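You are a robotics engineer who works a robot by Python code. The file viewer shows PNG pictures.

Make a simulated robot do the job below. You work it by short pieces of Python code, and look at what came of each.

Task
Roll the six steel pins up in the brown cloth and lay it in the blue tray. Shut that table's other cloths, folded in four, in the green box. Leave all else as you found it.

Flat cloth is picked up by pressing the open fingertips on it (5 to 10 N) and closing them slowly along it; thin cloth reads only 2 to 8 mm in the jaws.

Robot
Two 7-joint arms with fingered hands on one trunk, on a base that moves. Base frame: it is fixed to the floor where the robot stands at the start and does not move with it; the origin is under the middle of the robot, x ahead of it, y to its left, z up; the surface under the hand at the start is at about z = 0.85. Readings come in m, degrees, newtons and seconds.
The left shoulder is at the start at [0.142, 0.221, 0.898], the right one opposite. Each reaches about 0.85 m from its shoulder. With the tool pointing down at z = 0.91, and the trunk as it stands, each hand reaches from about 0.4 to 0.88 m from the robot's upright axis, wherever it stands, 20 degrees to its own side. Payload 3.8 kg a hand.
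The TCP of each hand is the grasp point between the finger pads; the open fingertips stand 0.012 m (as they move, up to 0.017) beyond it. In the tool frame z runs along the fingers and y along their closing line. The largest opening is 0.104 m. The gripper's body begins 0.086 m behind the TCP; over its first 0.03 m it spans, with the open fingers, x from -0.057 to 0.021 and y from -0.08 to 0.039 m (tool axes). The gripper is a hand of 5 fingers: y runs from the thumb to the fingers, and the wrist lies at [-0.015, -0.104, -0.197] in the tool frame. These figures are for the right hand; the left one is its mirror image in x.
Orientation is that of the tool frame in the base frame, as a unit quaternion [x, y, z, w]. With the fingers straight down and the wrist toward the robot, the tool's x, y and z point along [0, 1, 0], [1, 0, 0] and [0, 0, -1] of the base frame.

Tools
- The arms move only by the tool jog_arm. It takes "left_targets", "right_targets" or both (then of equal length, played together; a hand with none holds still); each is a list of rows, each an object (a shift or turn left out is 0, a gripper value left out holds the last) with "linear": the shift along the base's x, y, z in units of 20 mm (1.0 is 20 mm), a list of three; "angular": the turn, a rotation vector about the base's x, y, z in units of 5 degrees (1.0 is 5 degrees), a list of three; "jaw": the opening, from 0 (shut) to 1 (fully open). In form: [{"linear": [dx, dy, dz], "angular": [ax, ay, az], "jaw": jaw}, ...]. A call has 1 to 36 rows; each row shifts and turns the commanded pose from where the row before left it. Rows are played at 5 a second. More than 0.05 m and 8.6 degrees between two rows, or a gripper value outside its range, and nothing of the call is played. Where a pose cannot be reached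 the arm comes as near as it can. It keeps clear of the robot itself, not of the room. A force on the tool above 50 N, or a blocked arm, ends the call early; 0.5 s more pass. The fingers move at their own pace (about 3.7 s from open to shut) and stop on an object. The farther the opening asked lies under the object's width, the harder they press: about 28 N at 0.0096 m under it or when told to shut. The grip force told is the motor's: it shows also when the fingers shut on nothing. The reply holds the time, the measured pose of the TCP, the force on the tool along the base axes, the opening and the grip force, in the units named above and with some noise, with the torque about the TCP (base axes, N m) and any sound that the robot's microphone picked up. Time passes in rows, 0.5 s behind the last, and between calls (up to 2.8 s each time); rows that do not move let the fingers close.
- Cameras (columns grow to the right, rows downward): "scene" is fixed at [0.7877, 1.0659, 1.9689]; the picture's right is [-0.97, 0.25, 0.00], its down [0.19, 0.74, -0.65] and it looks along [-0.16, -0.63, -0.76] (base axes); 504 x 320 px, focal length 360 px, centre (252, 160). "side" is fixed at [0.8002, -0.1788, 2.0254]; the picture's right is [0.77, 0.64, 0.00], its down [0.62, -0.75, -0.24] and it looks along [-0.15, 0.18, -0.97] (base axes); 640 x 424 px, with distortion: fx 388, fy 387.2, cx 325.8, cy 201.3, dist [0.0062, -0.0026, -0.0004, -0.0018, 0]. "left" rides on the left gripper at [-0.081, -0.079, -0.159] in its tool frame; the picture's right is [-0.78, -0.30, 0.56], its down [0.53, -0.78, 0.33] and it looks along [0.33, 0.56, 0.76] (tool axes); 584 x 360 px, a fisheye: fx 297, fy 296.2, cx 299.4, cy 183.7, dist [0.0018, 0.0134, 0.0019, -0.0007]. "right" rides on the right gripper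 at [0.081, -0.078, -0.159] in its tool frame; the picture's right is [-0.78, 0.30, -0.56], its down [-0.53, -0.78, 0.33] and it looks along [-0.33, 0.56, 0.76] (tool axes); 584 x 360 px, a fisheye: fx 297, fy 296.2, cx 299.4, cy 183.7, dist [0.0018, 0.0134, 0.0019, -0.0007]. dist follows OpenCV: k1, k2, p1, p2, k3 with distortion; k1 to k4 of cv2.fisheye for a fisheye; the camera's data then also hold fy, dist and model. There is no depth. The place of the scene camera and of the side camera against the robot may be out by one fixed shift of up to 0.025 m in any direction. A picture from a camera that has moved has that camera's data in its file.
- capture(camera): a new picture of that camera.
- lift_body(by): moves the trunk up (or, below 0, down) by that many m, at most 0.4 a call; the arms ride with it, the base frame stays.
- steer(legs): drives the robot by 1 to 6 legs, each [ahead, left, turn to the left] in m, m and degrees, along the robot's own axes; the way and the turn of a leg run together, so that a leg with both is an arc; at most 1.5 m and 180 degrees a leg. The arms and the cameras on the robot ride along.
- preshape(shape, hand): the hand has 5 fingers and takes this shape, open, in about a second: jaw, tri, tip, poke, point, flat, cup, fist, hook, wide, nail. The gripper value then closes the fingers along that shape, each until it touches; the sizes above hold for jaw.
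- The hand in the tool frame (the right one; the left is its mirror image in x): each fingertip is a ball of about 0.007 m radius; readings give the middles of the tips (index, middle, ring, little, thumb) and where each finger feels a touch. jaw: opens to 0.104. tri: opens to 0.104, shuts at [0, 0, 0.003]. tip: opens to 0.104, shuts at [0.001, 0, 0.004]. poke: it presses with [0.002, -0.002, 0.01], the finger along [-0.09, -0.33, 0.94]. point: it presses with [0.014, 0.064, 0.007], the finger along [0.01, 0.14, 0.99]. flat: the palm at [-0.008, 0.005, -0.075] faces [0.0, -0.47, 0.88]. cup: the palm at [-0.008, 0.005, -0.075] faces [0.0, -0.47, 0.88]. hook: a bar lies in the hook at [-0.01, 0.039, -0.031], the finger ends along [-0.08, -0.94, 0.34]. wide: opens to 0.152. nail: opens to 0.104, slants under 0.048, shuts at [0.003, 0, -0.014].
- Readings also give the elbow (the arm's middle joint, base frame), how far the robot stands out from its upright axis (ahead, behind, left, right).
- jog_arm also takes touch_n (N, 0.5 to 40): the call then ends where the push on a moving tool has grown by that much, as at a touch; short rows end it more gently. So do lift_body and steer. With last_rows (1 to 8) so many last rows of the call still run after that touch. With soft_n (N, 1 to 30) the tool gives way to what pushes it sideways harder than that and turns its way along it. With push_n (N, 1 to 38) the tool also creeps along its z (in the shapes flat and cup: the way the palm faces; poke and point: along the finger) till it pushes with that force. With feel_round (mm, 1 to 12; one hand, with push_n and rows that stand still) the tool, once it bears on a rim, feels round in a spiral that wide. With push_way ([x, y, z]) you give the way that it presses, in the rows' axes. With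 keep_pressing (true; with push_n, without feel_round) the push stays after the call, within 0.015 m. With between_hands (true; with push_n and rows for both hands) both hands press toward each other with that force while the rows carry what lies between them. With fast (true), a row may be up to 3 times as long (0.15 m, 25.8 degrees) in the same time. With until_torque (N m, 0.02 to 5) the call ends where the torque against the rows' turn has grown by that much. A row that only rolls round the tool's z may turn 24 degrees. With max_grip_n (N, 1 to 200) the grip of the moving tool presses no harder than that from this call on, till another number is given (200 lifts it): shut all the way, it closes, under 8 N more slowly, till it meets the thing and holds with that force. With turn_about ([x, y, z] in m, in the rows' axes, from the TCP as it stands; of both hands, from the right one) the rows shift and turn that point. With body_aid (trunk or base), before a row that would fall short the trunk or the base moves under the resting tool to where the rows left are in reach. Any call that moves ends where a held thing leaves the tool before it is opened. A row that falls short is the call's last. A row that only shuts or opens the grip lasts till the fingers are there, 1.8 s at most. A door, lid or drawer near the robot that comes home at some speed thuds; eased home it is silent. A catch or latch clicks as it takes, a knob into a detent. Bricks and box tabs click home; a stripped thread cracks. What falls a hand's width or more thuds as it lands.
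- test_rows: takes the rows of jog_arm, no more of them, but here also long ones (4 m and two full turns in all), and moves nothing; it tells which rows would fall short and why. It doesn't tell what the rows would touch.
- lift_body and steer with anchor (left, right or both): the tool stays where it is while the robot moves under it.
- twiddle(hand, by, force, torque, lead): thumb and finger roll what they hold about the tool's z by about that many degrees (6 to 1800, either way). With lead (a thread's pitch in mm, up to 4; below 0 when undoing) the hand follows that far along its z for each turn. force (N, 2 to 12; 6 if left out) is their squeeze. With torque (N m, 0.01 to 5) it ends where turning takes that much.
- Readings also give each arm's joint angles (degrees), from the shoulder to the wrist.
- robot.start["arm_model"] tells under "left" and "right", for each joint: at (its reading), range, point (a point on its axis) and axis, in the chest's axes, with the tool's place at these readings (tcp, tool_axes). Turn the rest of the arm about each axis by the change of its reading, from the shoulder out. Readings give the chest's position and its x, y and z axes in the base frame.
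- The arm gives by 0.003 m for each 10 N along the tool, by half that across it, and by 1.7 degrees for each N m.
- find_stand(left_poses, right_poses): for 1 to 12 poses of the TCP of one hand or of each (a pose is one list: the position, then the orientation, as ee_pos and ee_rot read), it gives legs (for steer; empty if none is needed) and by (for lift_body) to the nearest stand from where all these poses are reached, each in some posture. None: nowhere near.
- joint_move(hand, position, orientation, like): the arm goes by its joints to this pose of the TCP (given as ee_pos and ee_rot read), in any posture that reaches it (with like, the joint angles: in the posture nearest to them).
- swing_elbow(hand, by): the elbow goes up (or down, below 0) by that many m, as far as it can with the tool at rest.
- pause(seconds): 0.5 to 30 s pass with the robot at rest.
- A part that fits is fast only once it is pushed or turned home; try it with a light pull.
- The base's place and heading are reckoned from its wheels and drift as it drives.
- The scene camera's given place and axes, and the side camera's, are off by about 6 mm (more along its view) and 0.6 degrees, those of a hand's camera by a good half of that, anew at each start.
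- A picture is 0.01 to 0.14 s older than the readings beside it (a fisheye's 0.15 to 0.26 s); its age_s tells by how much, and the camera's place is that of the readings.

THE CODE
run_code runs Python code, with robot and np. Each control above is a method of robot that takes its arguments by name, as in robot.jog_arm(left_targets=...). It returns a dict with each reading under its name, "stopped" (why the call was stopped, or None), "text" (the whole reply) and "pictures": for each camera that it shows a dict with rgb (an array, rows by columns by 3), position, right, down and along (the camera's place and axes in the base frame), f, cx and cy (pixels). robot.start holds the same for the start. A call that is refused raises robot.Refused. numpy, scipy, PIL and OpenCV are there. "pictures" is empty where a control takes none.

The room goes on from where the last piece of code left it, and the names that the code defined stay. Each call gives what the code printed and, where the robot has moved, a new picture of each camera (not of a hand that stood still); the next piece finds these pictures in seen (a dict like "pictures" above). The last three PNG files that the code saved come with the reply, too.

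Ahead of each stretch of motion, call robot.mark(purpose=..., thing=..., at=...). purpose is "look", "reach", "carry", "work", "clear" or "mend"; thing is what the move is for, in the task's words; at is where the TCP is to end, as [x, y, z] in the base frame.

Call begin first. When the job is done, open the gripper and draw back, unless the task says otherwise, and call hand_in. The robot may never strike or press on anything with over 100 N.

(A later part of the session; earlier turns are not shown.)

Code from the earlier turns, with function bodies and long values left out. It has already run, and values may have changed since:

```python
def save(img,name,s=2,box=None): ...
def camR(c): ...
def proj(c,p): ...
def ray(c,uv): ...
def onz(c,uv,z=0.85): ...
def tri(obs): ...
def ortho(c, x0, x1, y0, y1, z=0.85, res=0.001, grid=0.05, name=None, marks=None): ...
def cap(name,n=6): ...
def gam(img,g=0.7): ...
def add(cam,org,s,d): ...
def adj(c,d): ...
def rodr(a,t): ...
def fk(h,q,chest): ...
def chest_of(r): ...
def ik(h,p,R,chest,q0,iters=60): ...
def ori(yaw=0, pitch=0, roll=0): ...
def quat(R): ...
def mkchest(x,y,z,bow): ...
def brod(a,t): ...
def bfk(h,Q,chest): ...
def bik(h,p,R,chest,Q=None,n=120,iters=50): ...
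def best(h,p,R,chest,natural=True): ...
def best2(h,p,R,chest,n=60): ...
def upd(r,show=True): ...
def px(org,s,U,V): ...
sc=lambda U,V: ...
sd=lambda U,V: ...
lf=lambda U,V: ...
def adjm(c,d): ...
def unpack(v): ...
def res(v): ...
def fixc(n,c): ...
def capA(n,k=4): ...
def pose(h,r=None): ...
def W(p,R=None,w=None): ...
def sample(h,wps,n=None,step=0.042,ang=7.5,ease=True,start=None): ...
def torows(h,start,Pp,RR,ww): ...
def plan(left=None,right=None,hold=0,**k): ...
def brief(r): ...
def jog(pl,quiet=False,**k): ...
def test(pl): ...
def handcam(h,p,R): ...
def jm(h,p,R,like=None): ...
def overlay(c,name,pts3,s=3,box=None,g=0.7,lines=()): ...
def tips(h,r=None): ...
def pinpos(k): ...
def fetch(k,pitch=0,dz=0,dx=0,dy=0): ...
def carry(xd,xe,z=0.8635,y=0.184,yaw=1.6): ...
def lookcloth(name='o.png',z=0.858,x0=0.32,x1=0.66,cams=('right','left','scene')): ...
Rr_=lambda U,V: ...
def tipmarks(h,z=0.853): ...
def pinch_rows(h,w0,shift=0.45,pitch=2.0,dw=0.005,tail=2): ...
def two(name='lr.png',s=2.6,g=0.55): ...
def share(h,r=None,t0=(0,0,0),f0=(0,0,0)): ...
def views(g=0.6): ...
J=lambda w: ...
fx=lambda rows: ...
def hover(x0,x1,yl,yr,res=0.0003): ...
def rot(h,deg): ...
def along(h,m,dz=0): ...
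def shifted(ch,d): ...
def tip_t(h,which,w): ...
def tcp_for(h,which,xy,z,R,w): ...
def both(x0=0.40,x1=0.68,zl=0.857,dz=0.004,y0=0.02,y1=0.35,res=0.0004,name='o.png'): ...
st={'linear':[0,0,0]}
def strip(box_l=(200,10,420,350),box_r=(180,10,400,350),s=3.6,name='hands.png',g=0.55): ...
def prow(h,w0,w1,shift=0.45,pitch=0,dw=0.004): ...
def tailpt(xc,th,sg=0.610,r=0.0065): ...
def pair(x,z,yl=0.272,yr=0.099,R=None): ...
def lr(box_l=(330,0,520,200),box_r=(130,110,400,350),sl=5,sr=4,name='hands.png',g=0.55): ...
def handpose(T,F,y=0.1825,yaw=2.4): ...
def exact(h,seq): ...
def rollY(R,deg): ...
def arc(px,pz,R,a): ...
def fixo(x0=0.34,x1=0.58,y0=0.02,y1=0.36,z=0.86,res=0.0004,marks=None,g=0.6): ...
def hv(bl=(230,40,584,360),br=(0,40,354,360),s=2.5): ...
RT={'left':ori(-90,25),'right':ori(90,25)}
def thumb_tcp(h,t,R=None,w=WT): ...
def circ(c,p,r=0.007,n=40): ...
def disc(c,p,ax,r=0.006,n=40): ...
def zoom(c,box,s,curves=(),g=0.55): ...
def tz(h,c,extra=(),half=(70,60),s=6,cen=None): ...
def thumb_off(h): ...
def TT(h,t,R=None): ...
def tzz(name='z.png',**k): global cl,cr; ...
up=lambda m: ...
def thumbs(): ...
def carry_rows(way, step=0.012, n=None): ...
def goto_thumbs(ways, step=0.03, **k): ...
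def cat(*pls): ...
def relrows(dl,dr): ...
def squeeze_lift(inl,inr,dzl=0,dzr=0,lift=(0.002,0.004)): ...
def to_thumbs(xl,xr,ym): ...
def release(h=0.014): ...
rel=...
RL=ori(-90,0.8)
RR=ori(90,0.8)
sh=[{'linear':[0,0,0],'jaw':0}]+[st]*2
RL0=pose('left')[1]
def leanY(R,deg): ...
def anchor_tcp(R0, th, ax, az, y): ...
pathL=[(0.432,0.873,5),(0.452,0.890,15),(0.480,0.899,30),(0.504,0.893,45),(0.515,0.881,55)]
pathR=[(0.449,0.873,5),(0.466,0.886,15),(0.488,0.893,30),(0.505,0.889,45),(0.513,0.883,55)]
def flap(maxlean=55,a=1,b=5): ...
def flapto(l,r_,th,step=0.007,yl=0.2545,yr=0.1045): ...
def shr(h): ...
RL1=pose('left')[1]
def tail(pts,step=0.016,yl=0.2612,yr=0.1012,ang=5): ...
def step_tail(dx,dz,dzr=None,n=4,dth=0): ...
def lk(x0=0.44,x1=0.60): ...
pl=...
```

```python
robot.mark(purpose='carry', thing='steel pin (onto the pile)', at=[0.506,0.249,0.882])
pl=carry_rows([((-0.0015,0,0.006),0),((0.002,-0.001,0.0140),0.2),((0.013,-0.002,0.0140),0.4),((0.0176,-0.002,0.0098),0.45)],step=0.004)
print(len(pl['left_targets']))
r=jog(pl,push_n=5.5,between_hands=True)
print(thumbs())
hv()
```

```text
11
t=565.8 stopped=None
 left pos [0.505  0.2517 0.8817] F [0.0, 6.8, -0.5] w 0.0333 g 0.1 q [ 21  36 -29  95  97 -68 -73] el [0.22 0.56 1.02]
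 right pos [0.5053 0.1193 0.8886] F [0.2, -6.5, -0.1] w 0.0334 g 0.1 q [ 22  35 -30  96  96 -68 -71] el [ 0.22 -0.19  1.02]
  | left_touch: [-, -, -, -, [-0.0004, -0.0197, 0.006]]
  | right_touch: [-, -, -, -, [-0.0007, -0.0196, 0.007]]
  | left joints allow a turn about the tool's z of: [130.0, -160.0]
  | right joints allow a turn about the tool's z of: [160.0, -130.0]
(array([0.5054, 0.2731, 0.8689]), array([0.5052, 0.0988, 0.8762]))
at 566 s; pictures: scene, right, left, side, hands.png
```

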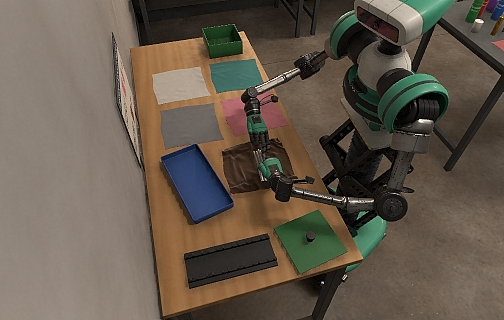

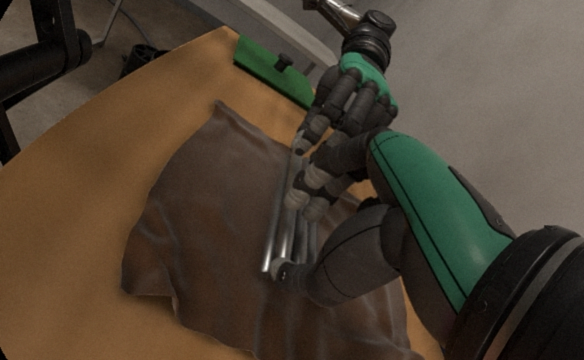

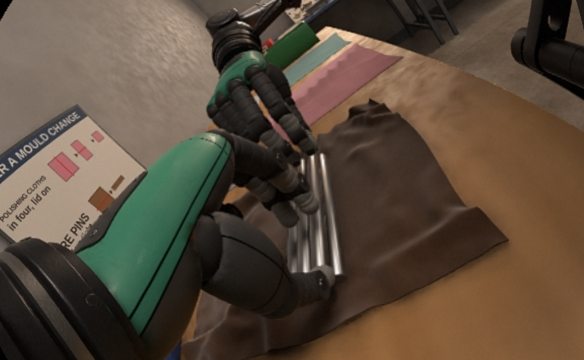

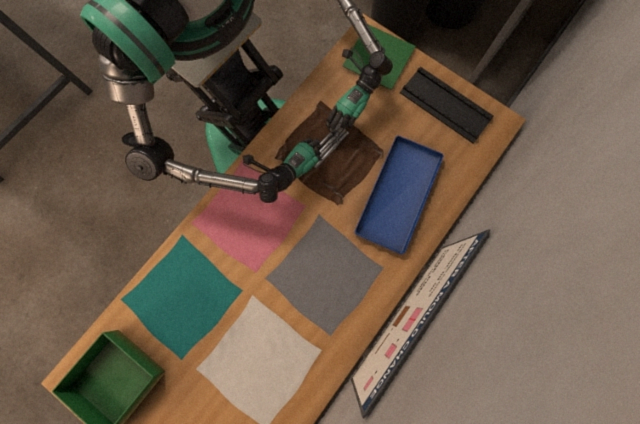

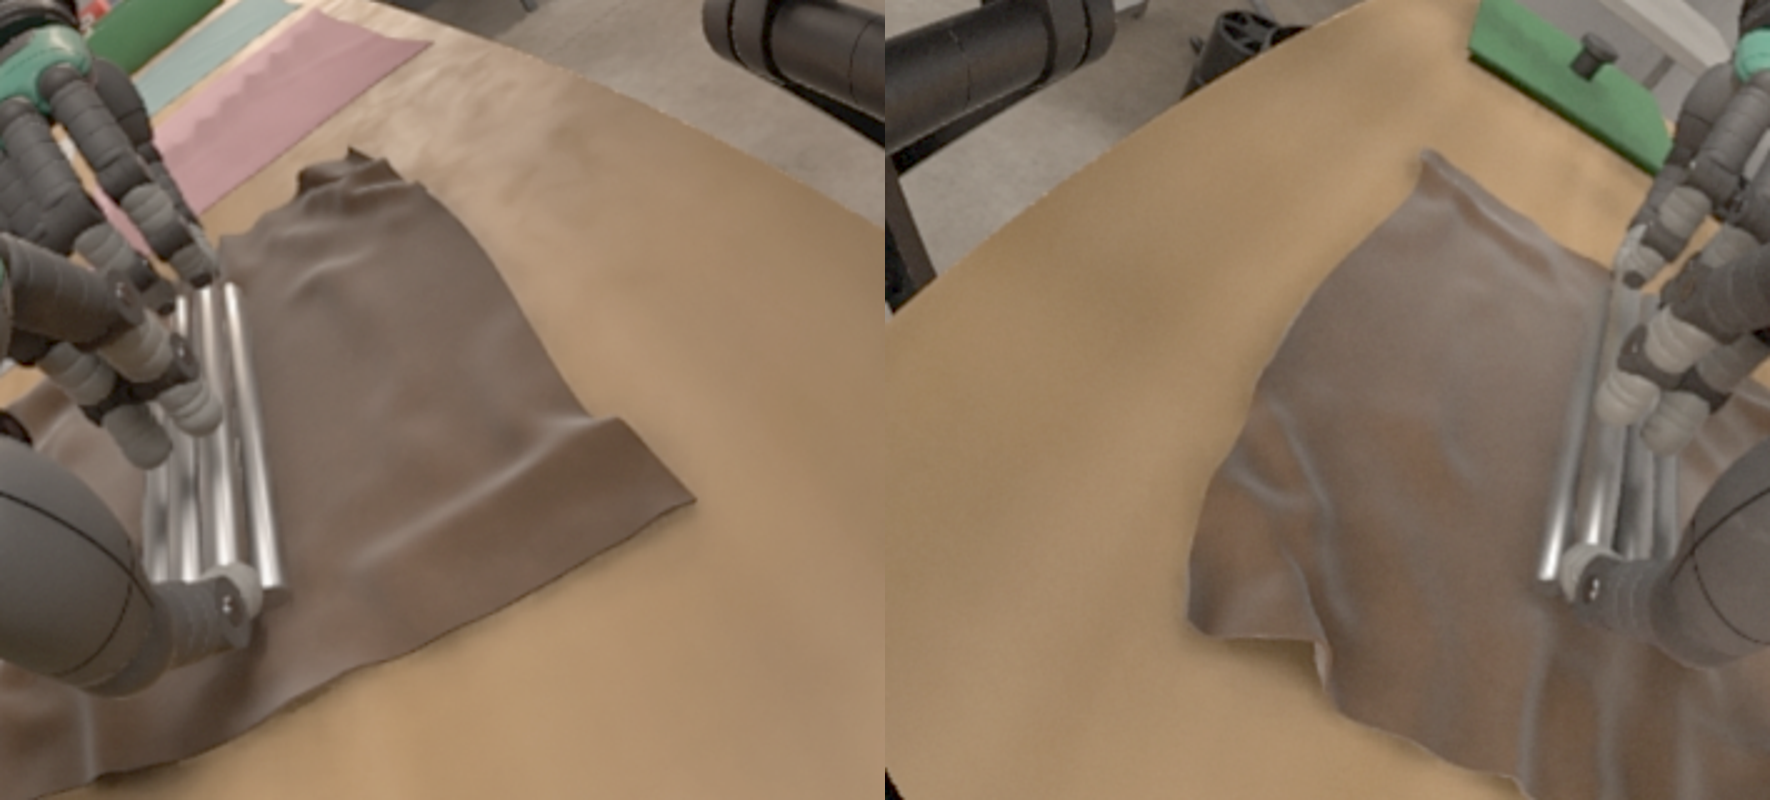

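```python
robot.mark(purpose='clear', thing='steel pin', at=[0.505,0.262,0.893])
pl=dict(left_targets=[{'linear':[0.0003/0.02,0,-0.0003/0.02]}]+rel['left_targets'], right_targets=[{'linear':[0.0005/0.02,0,-0.001/0.02]}]+rel['right_targets'])
r=jog(pl)
print(thumbs())
hv()
both(0.38,0.60,zl=0.853,res=0.00035,y0=0.03,y1=0.33)
```

```text
t=567.7 stopped=None
 left pos [0.5054 0.2609 0.8933] F [0.3, -0.2, 0.1] w 0.0355 g 0.1 q [ 21  37 -28  96  98 -69 -73] el [0.22 0.57 1.02]
 right pos [0.5061 0.1094 0.8993] F [0.6, 0.3, 0.1] w 0.0338 g 0.1 q [ 22  36 -29  97  97 -69 -71] el [ 0.22 -0.2   1.02]
  | left joints allow a turn about the tool's z of: [130.0, -160.0]
  | right joints allow a turn about the tool's z of: [160.0, -130.0]
(array([0.5059, 0.2822, 0.8804]), array([0.5058, 0.0876, 0.8861]))
at 568 s; pictures: scene, right, left, side, hands.png, o.png
```

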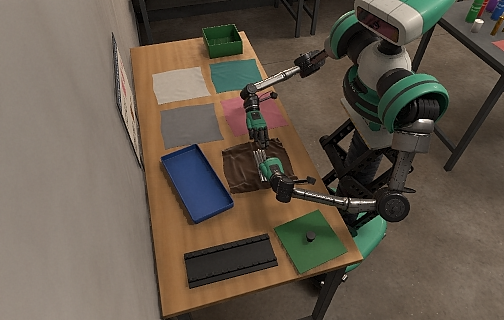

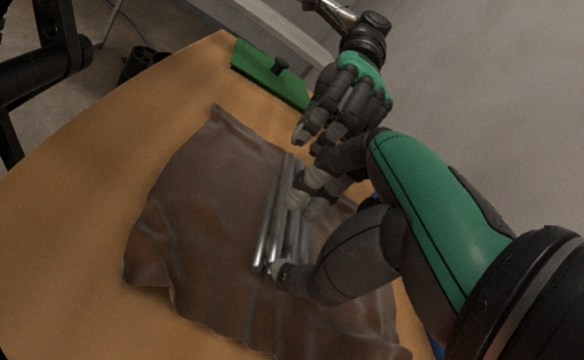

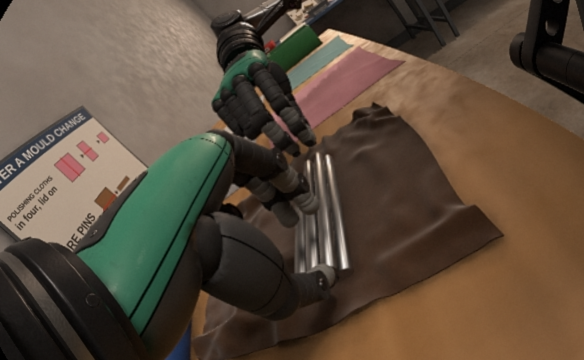

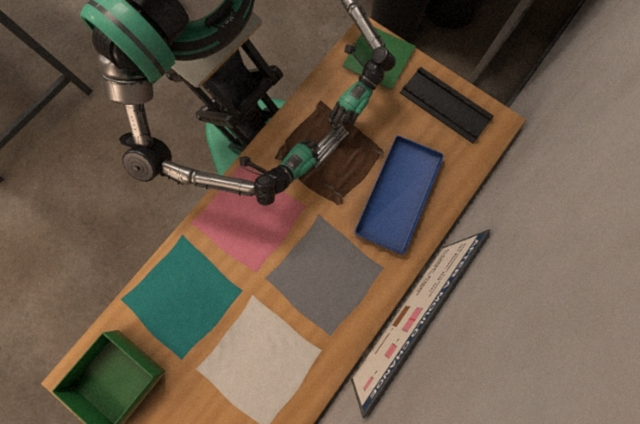

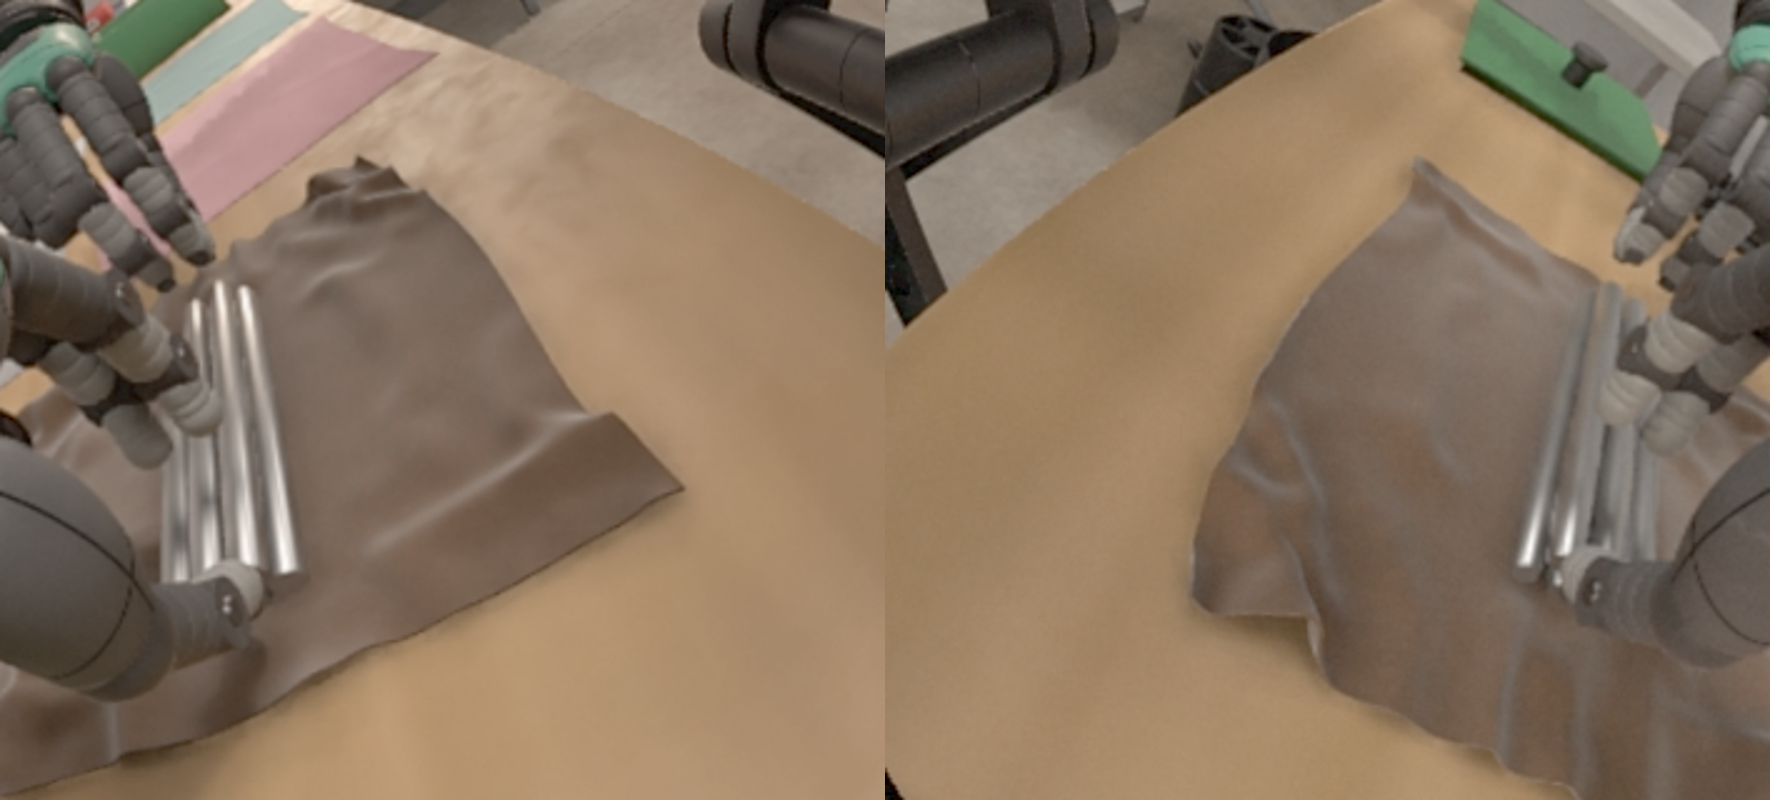

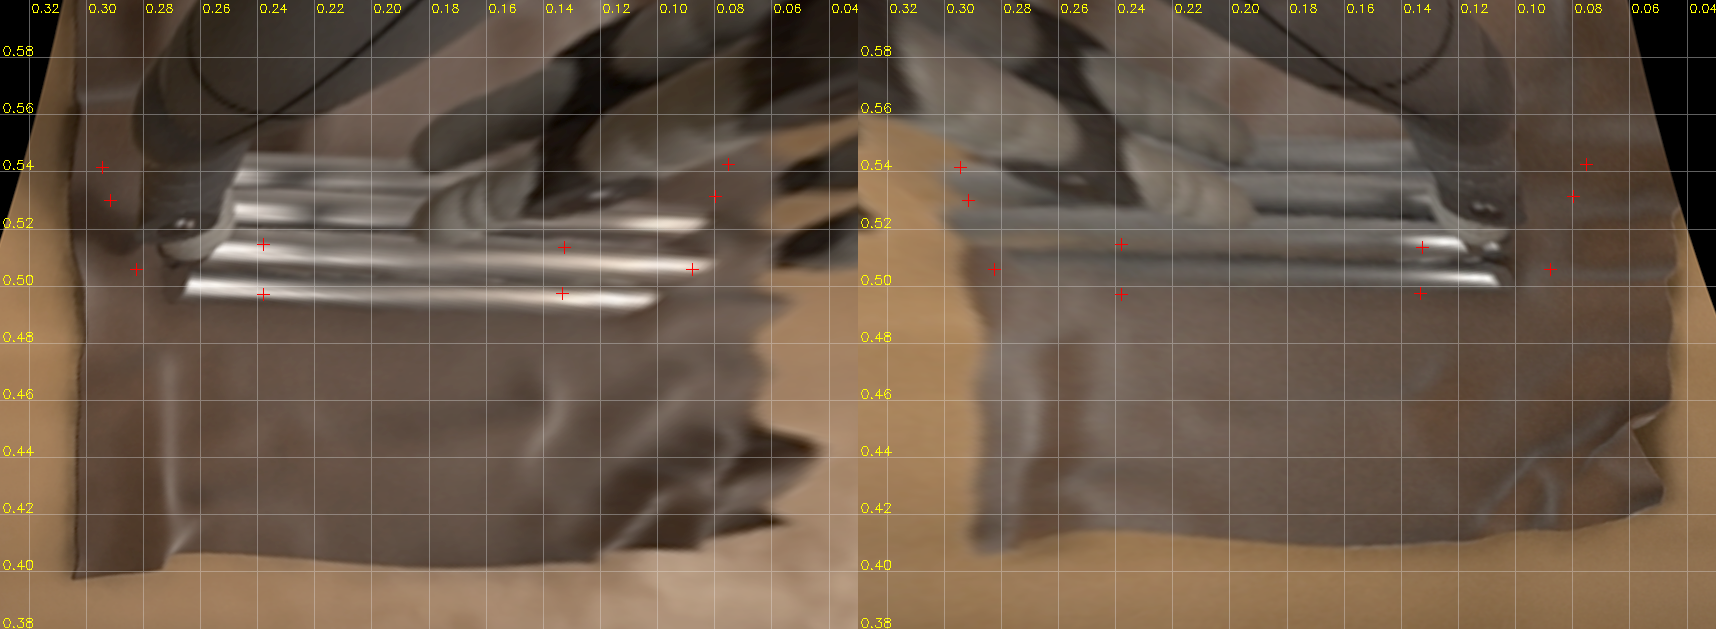

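```python
print(prow('left',0.04,0.016,pitch=-0.7))
print(prow('right',0.04,0.016,pitch=-0.7))
print(np.round(RL,3) if hasattr(RL,'shape') else RL); print(np.round(RR,3))
print('RT',{k:np.round(v,3).tolist() for k,v in RT.items()})
print(pathL, pathR)
print(np.round(RL0,3),np.round(RL1,3))
print(W((0,0,0),RL,0.04))
fixo(0.38,0.70,0.02,0.34,z=0.853,res=0.0005)
```

```text
[{'linear': [-0.0002368412851770252, -0.08999968836726957, 0.0], 'jaw': 0.3461538461538462, 'angular': [0.13999951523797488, -0.0003684197769420391, -0.0]}, {'linear': [-0.0002368412851770252, -0.08999968836726957, 0.0], 'jaw': 0.3076923076923077}, {'linear': [-0.0002368412851770252, -0.08999968836726957, 0.0], 'jaw': 0.2692307692307692}, {'linear': [-0.0002368412851770252, -0.08999968836726957, 0.0], 'jaw': 0.23076923076923078}, {'linear': [-0.0002368412851770252, -0.08999968836726957, 0.0], 'jaw': 0.19230769230769232}, {'linear': [-0.0002368412851770252, -0.08999968836726957, 0.0], 'jaw': 0.15384615384615383}]
[{'linear': [0.0002590932222524465, 0.08999962705868388, 0.0], 'jaw': 0.3461538461538462, 'angular': [-0.13999941986906378, 0.00040303390128158334, -0.0]}, {'linear': [0.0002590932222524465, 0.08999962705868388, 0.0], 'jaw': 0.3076923076923077}, {'linear': [0.0002590932222524465, 0.08999962705868388, 0.0], 'jaw': 0.2692307692307692}, {'linear': [0.0002590932222524465, 0.08999962705868388, 0.0], 'jaw': 0.23076923076923078}, {'linear': [0.0002590932222524465, 0.08999962705868388, 0.0], 'jaw': 0.19230769230769232}, {'linear': [0.0002590932222524465, 0.08999962705868388, 0.0], 'jaw': 0.15384615384615383}]
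[[ 1.     0.     0.   ]
 [ 0.    -1.    -0.014]
 [ 0.     0.014 -1.   ]]
[[-1.     0.     0.   ]
 [ 0.     1.     0.014]
 [ 0.     0.014 -1.   ]]
RT {'left': [[1.0, 0.0, 0.0], [0.0, -0.906, -0.423], [0.0, 0.423, -0.906]], 'right': [[-1.0, 0.0, 0.0], [0.0, 0.906, 0.423], [0.0, 0.423, -0.906]]}
[(0.432, 0.873, 5), (0.452, 0.89, 15), (0.48, 0.899, 30), (0.504, 0.893, 45), (0.515, 0.881, 55)] [(0.449, 0.873, 5), (0.466, 0.886, 15), (0.488, 0.893, 30), (0.505, 0.889, 45), (0.513, 0.883, 55)]
[[ 1.    -0.     0.004]
 [ 0.    -1.    -0.004]
 [ 0.004  0.004 -1.   ]] [[ 1.     0.002 -0.002]
 [ 0.002 -1.    -0.   ]
 [-0.002 -0.    -1.   ]]
{'p': array([0., 0., 0.]), 'R': array([[ 1.    ,  0.    ,  0.    ],
       [ 0.    , -0.9999, -0.014 ],
       [ 0.    ,  0.014 , -0.9999]]), 'w': 0.04}
at 568 s; pictures: fo.png
```

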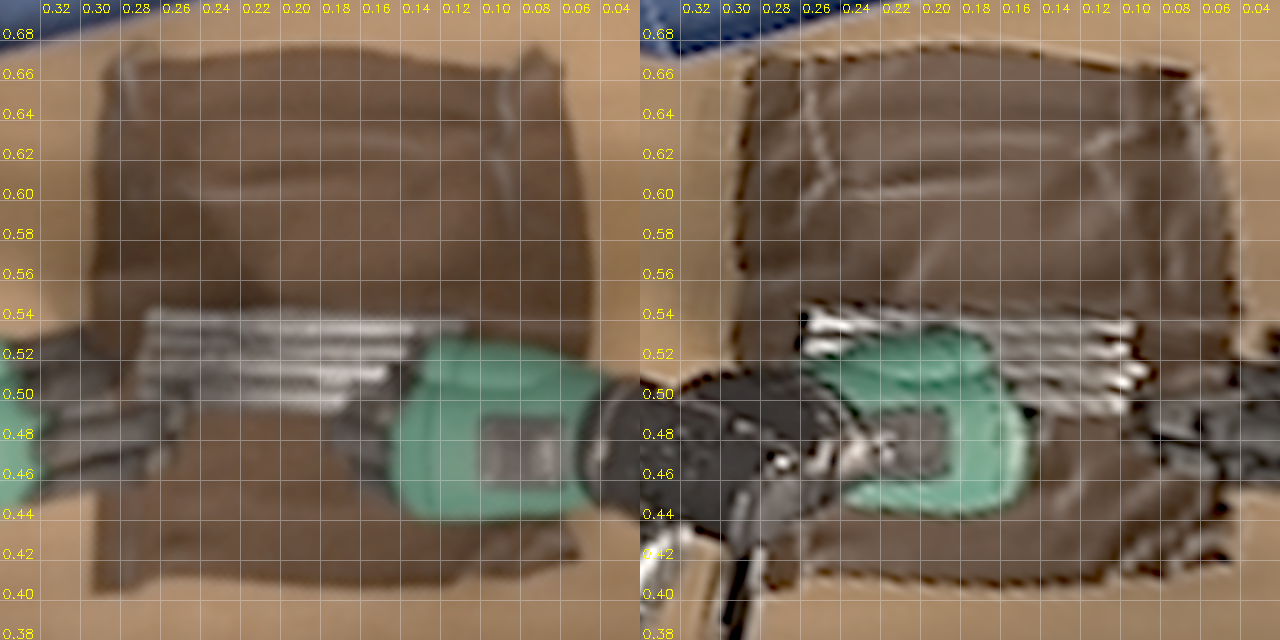

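```python
robot.mark(purpose='reach', thing='brown cloth (near corners)', at=[0.422,0.270,0.8625])
from scipy.spatial.transform import Rotation as Rot, Slerp
def slerp(Ra,Rb,t): return Slerp([0,1],Rot.from_matrix([Ra,Rb]))(t).as_matrix()
pl=plan(left=[W((0.47,0.266,0.897),slerp(RT['left'],RL,0.45),0.038),W((0.430,0.270,0.884),RL,0.04),W((0.422,0.270,0.8625),RL,0.04)],
        right=[W((0.475,0.098,0.902),slerp(RT['right'],RR,0.45),0.038),W((0.441,0.087,0.889),RR,0.04),W((0.435,0.087,0.8665),RR,0.04)],step=0.018,ang=6)
print(len(pl['left_targets']))
print(test(pl))
```

```text
8
every row is in reach
left fingertips at the last pose, as now bent (base frame): [[0.413, 0.246, 0.859], [0.431, 0.246, 0.859], [0.447, 0.278, 0.918], [0.458, 0.279, 0.924], [0.422, 0.295, 0.859]]
right fingertips at the last pose, as now bent (base frame): [[0.426, 0.111, 0.863], [0.443, 0.111, 0.863], [0.46, 0.079, 0.922], [0.472, 0.077, 0.929], [0.435, 0.062, 0.864]]
None
at 568 s; pictures: scene, side
```

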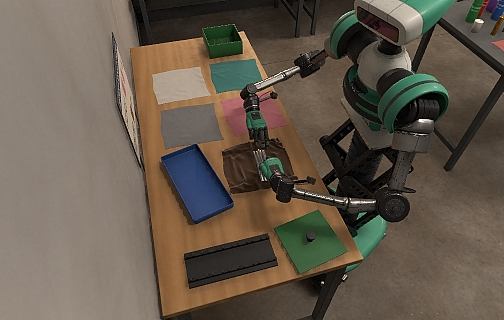

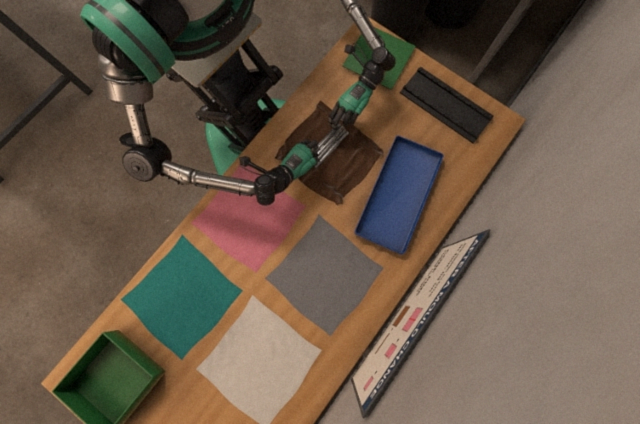

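```python
r=jog(pl)
hv()
both(0.38,0.58,zl=0.853,res=0.00035,y0=0.03,y1=0.33)
```

```text
t=569.7 stopped=None
 left pos [0.4217 0.2696 0.8629] F [-0.1, -0.1, 0.5] w 0.0399 g 0.1 q [ 18  47 -39 118  72 -69 -47] el [0.2  0.6  1.05]
 right pos [0.4352 0.0869 0.8661] F [0.4, 0.2, 0.4] w 0.0396 g 0.1 q [ 20  46 -39 116  74 -70 -48] el [ 0.2  -0.24  1.05]
  | left joints allow a turn about the tool's z of: [170.0, -140.0]
  | right joints allow a turn about the tool's z of: [150.0, -170.0]
at 570 s; pictures: scene, right, left, side, hands.png, o.png
```

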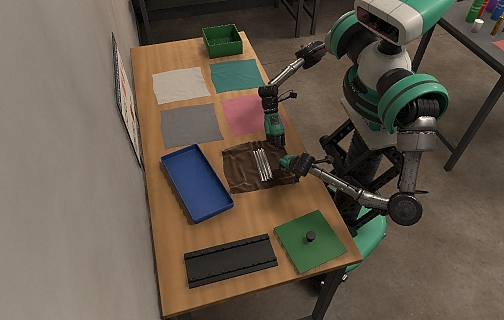

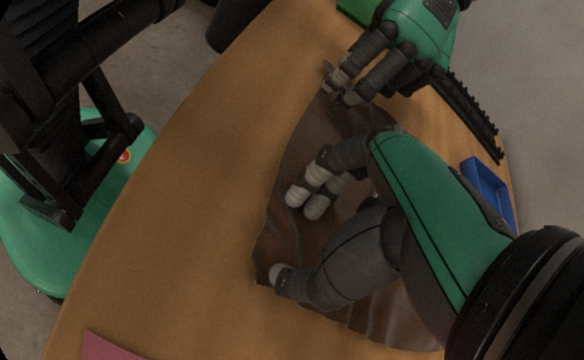

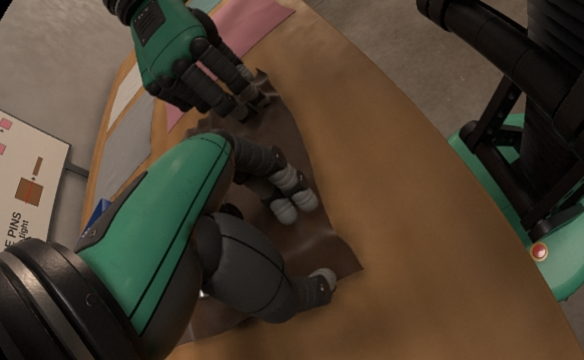

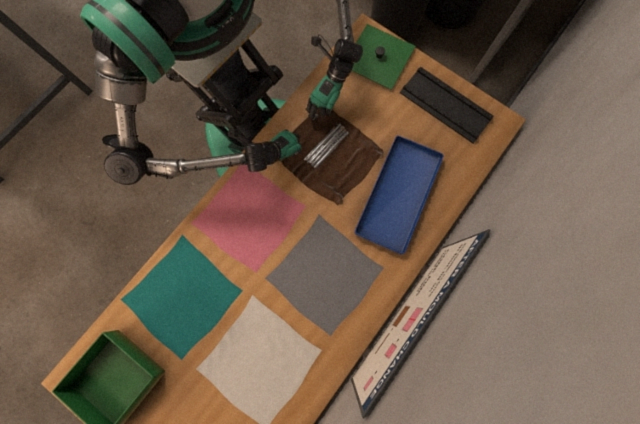

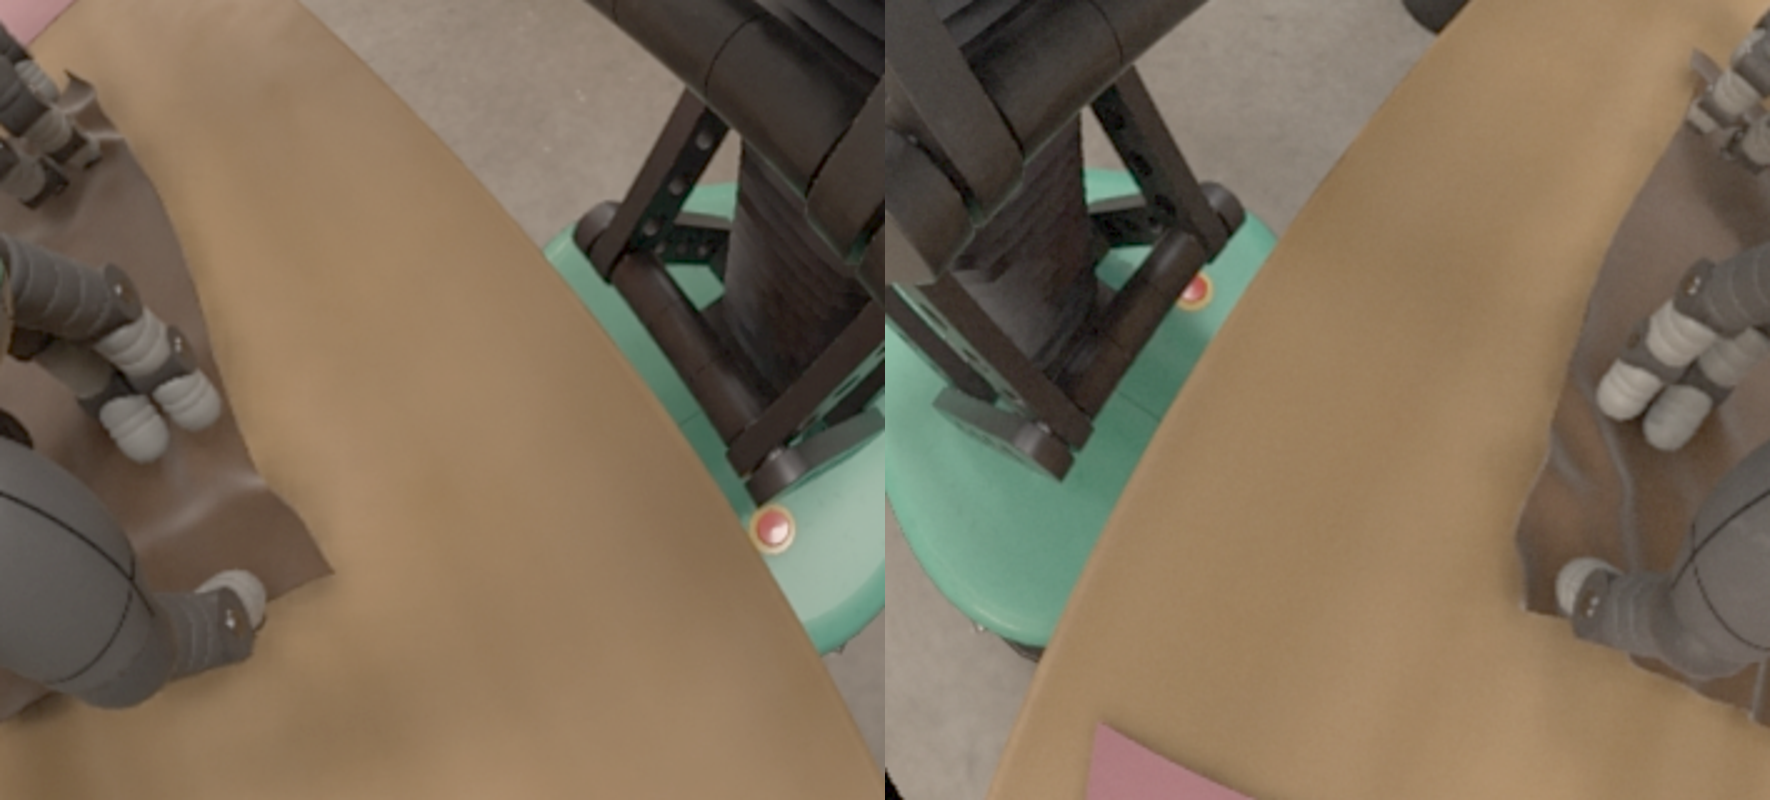

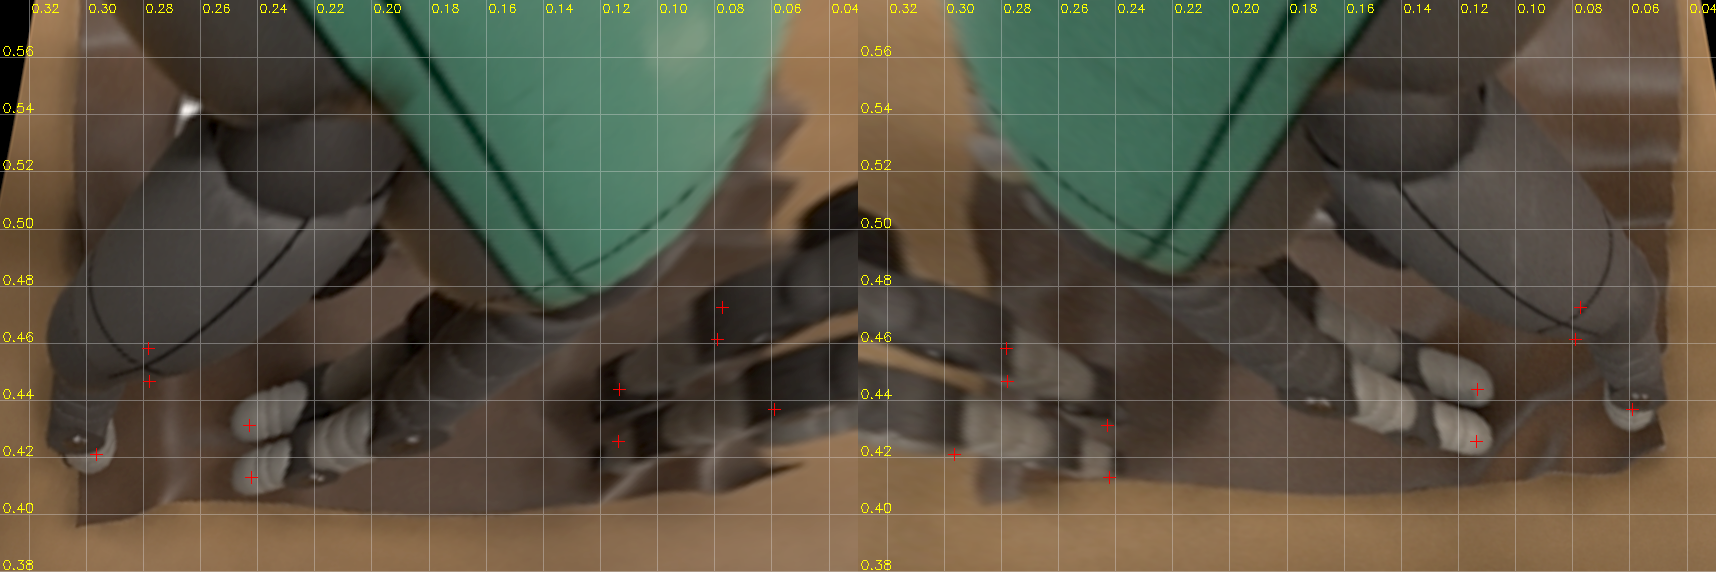

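```python
robot.mark(purpose='work', thing='brown cloth (pinch the near corners)', at=[0.422,0.259,0.861])
r=jog(dict(left_targets=[st]*3,right_targets=[st]*3),quiet=True,push_n=9,max_grip_n=15)
print(pose('left')[0],pose('right')[0],r['left_force'],r['right_force'])
r=jog(dict(left_targets=prow('left',0.04,0.016,pitch=-0.7),right_targets=prow('right',0.04,0.016,pitch=-0.7)),quiet=True,push_n=9)
r=jog(dict(left_targets=sh,right_targets=sh),push_n=5,max_grip_n=15)
hv()
fixo(0.38,0.70,0.02,0.34,z=0.853,res=0.0005)
```

```text
[0.4212 0.2697 0.8596] [0.4347 0.0871 0.8647] [0.4, 0.1, 12.6] [0.7, -0.8, 10.0]
t=573.9 stopped=None
 left pos [0.4218 0.2576 0.8594] F [1.8, -2.8, 5.7] w 0.0045 g 15.0 q [ 19  45 -40 118  70 -69 -45] el [0.2  0.59 1.04]
 right pos [0.4345 0.0992 0.8639] F [0.3, 2.3, 6.7] w 0.0081 g 15.1 q [ 21  44 -40 115  72 -70 -47] el [ 0.21 -0.23  1.04]
  | left_mean force: [1.82, -2.94, 6.2]
  | right_mean force: [0.81, 2.83, 5.54]
  | left joints allow a turn about the tool's z of: [170.0, -130.0]
  | right joints allow a turn about the tool's z of: [150.0, -170.0]
at 574 s; pictures: scene, right, left, side, hands.png, fo.png
```

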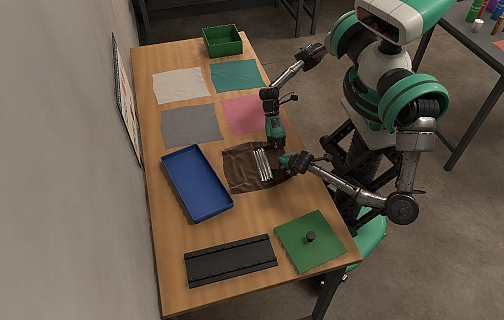

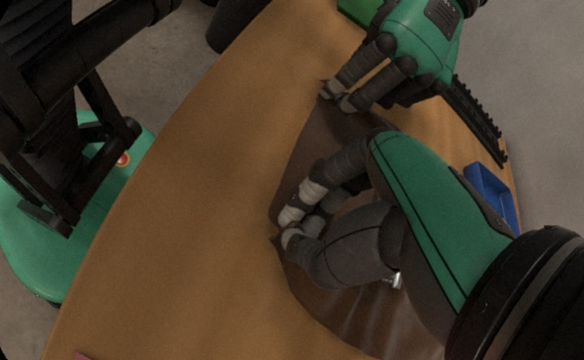

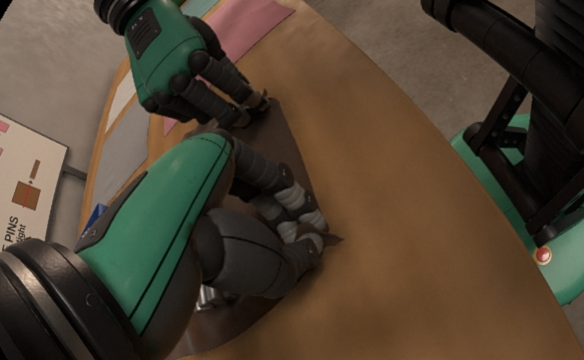

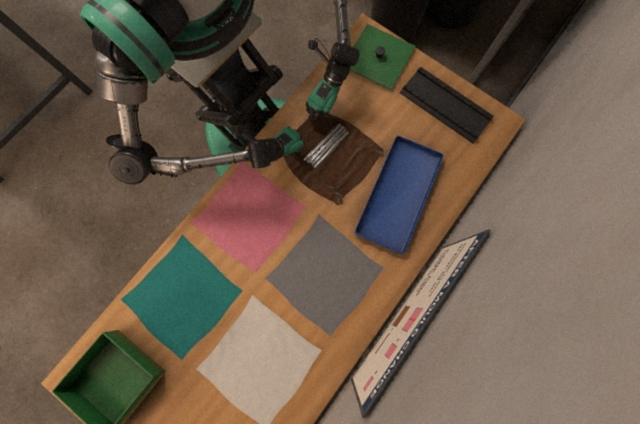

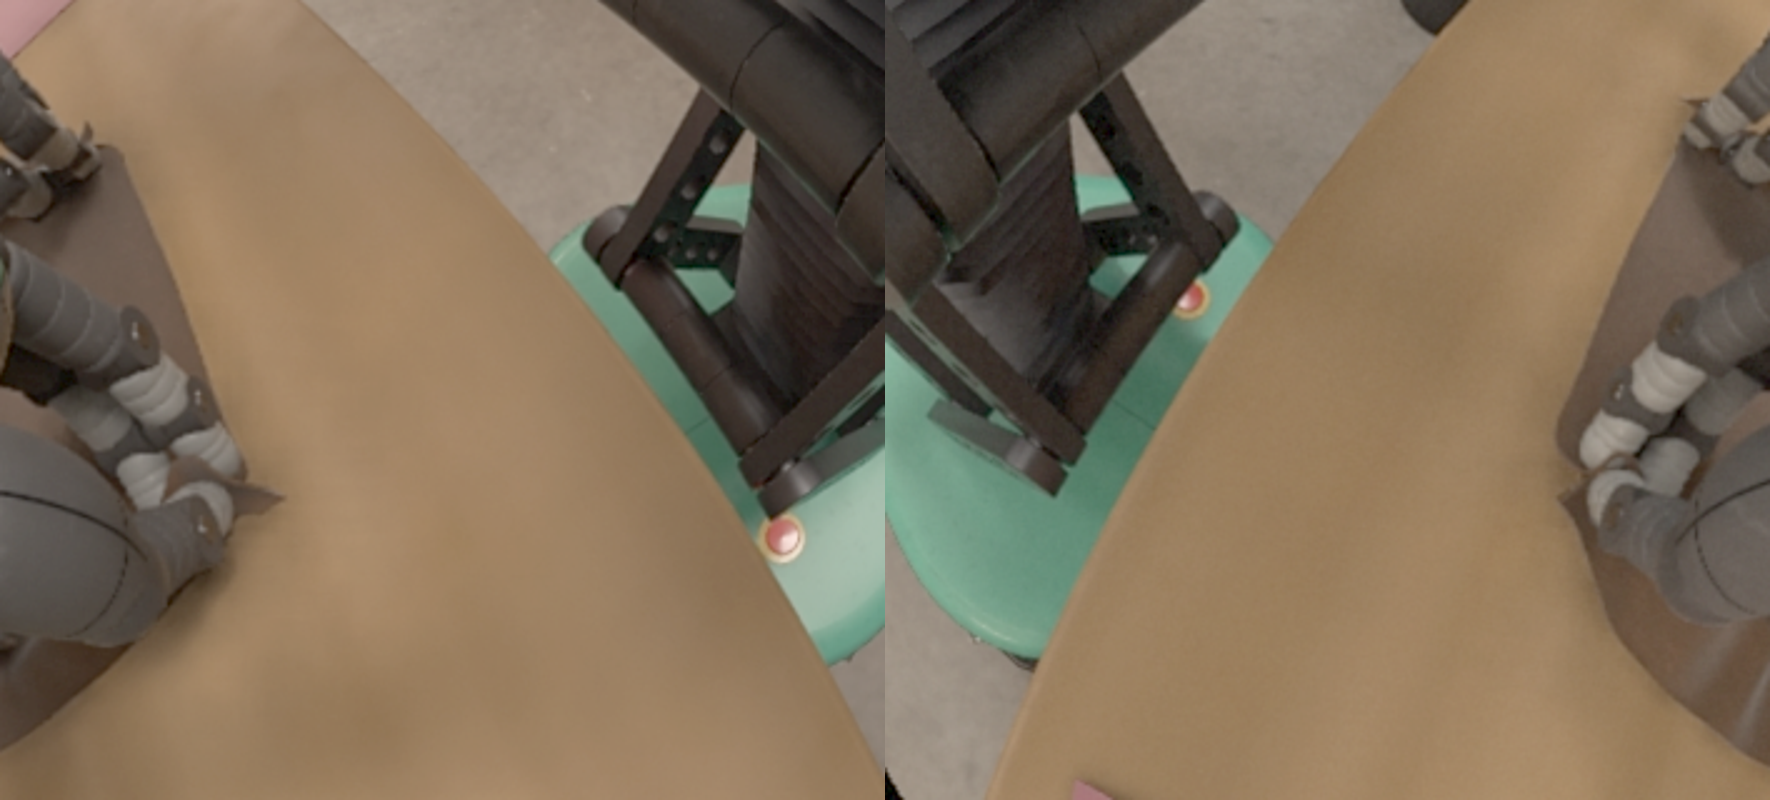

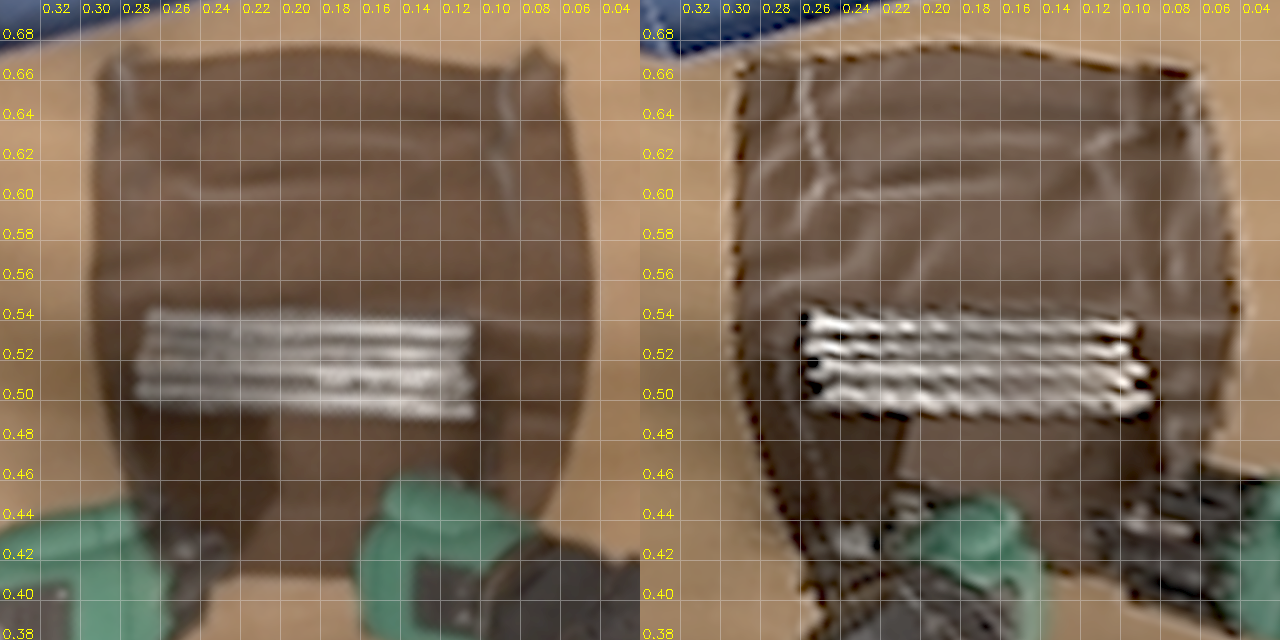

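```python
RL0=pose('left')[1]; RR0=pose('right')[1]
pathL=[(0.440,0.868,5),(0.458,0.886,15),(0.485,0.896,30),(0.510,0.893,43),(0.528,0.882,50)]
pathR=[(0.453,0.872,5),(0.468,0.888,15),(0.490,0.897,30),(0.509,0.895,43),(0.523,0.887,50)]
def mk(pL,pR,yl=0.2556,yr=0.1022,step=0.009,ang=4):
    return plan(left=[W(anchor_tcp(RL0,th,x,z,yl),leanY(RL0,th)) for x,z,th in pL],right=[W(anchor_tcp(RR0,th,x,z,yr),leanY(RR0,th)) for x,z,th in pR],step=step,ang=ang)
for x,z,th in pathL: print(np.round(anchor_tcp(RL0,th,x,z,0.2556),4))
pl=mk(pathL,pathR)
print(len(pl['left_targets']), pl['left_targets'][0])
print(robot.test_rows(**pl)['text'])
```

```text
[0.4298 0.2556 0.8779]
[0.4497 0.2556 0.8975]
[0.48   0.2556 0.9093]
[0.5081 0.2556 0.9071]
[0.5278 0.2556 0.8962]
17 {'linear': [0.0703634174534451, -0.0331509595462548, 0.23236956765372296], 'angular': [-3.958268760181527e-18, 0.23242431517058543, -1.1552833342804395e-17]}
every row is in reach
left fingertips at the last pose, as now bent (base frame): [[0.52, 0.247, 0.896], [0.531, 0.25, 0.884], [0.594, 0.261, 0.915], [0.605, 0.263, 0.909], [0.526, 0.26, 0.893]]
right fingertips at the last pose, as now bent (base frame): [[0.516, 0.11, 0.903], [0.527, 0.108, 0.89], [0.589, 0.097, 0.921], [0.601, 0.095, 0.915], [0.522, 0.097, 0.899]]
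at 574 s; pictures: scene, side
```

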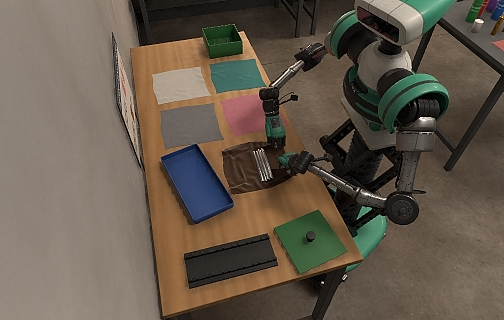

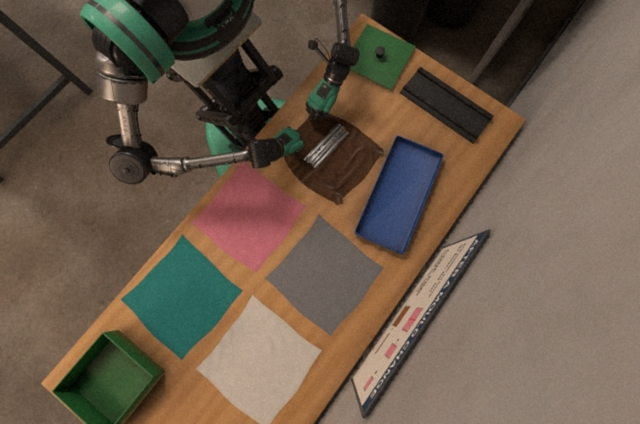

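```python
robot.mark(purpose='work', thing='brown cloth (flap over the pins)', at=[0.528,0.2556,0.896])
pl=mk(pathL[:4],pathR[:4])
r=jog(pl)
hv()
fixo(0.38,0.70,0.02,0.34,z=0.86,res=0.0005)
```

```text
t=577.1 stopped=None
 left pos [0.5078 0.2572 0.9041] F [0.1, -0.2, -0.1] w 0.0042 g 14.7 q [  51   17  -44   56   94 -105  -46] el [0.34 0.47 1.07]
 right pos [0.5076 0.1008 0.9064] F [0.2, 0.2, 0.2] w 0.0040 g 14.2 q [  51   17  -44   56   94 -105  -46] el [ 0.34 -0.11  1.07]
  | left joints allow a turn about the tool's z of: [20.0, -180.0]
  | right joints allow a turn about the tool's z of: [180.0, -20.0]
at 577 s; pictures: scene, right, left, side, hands.png, fo.png
```

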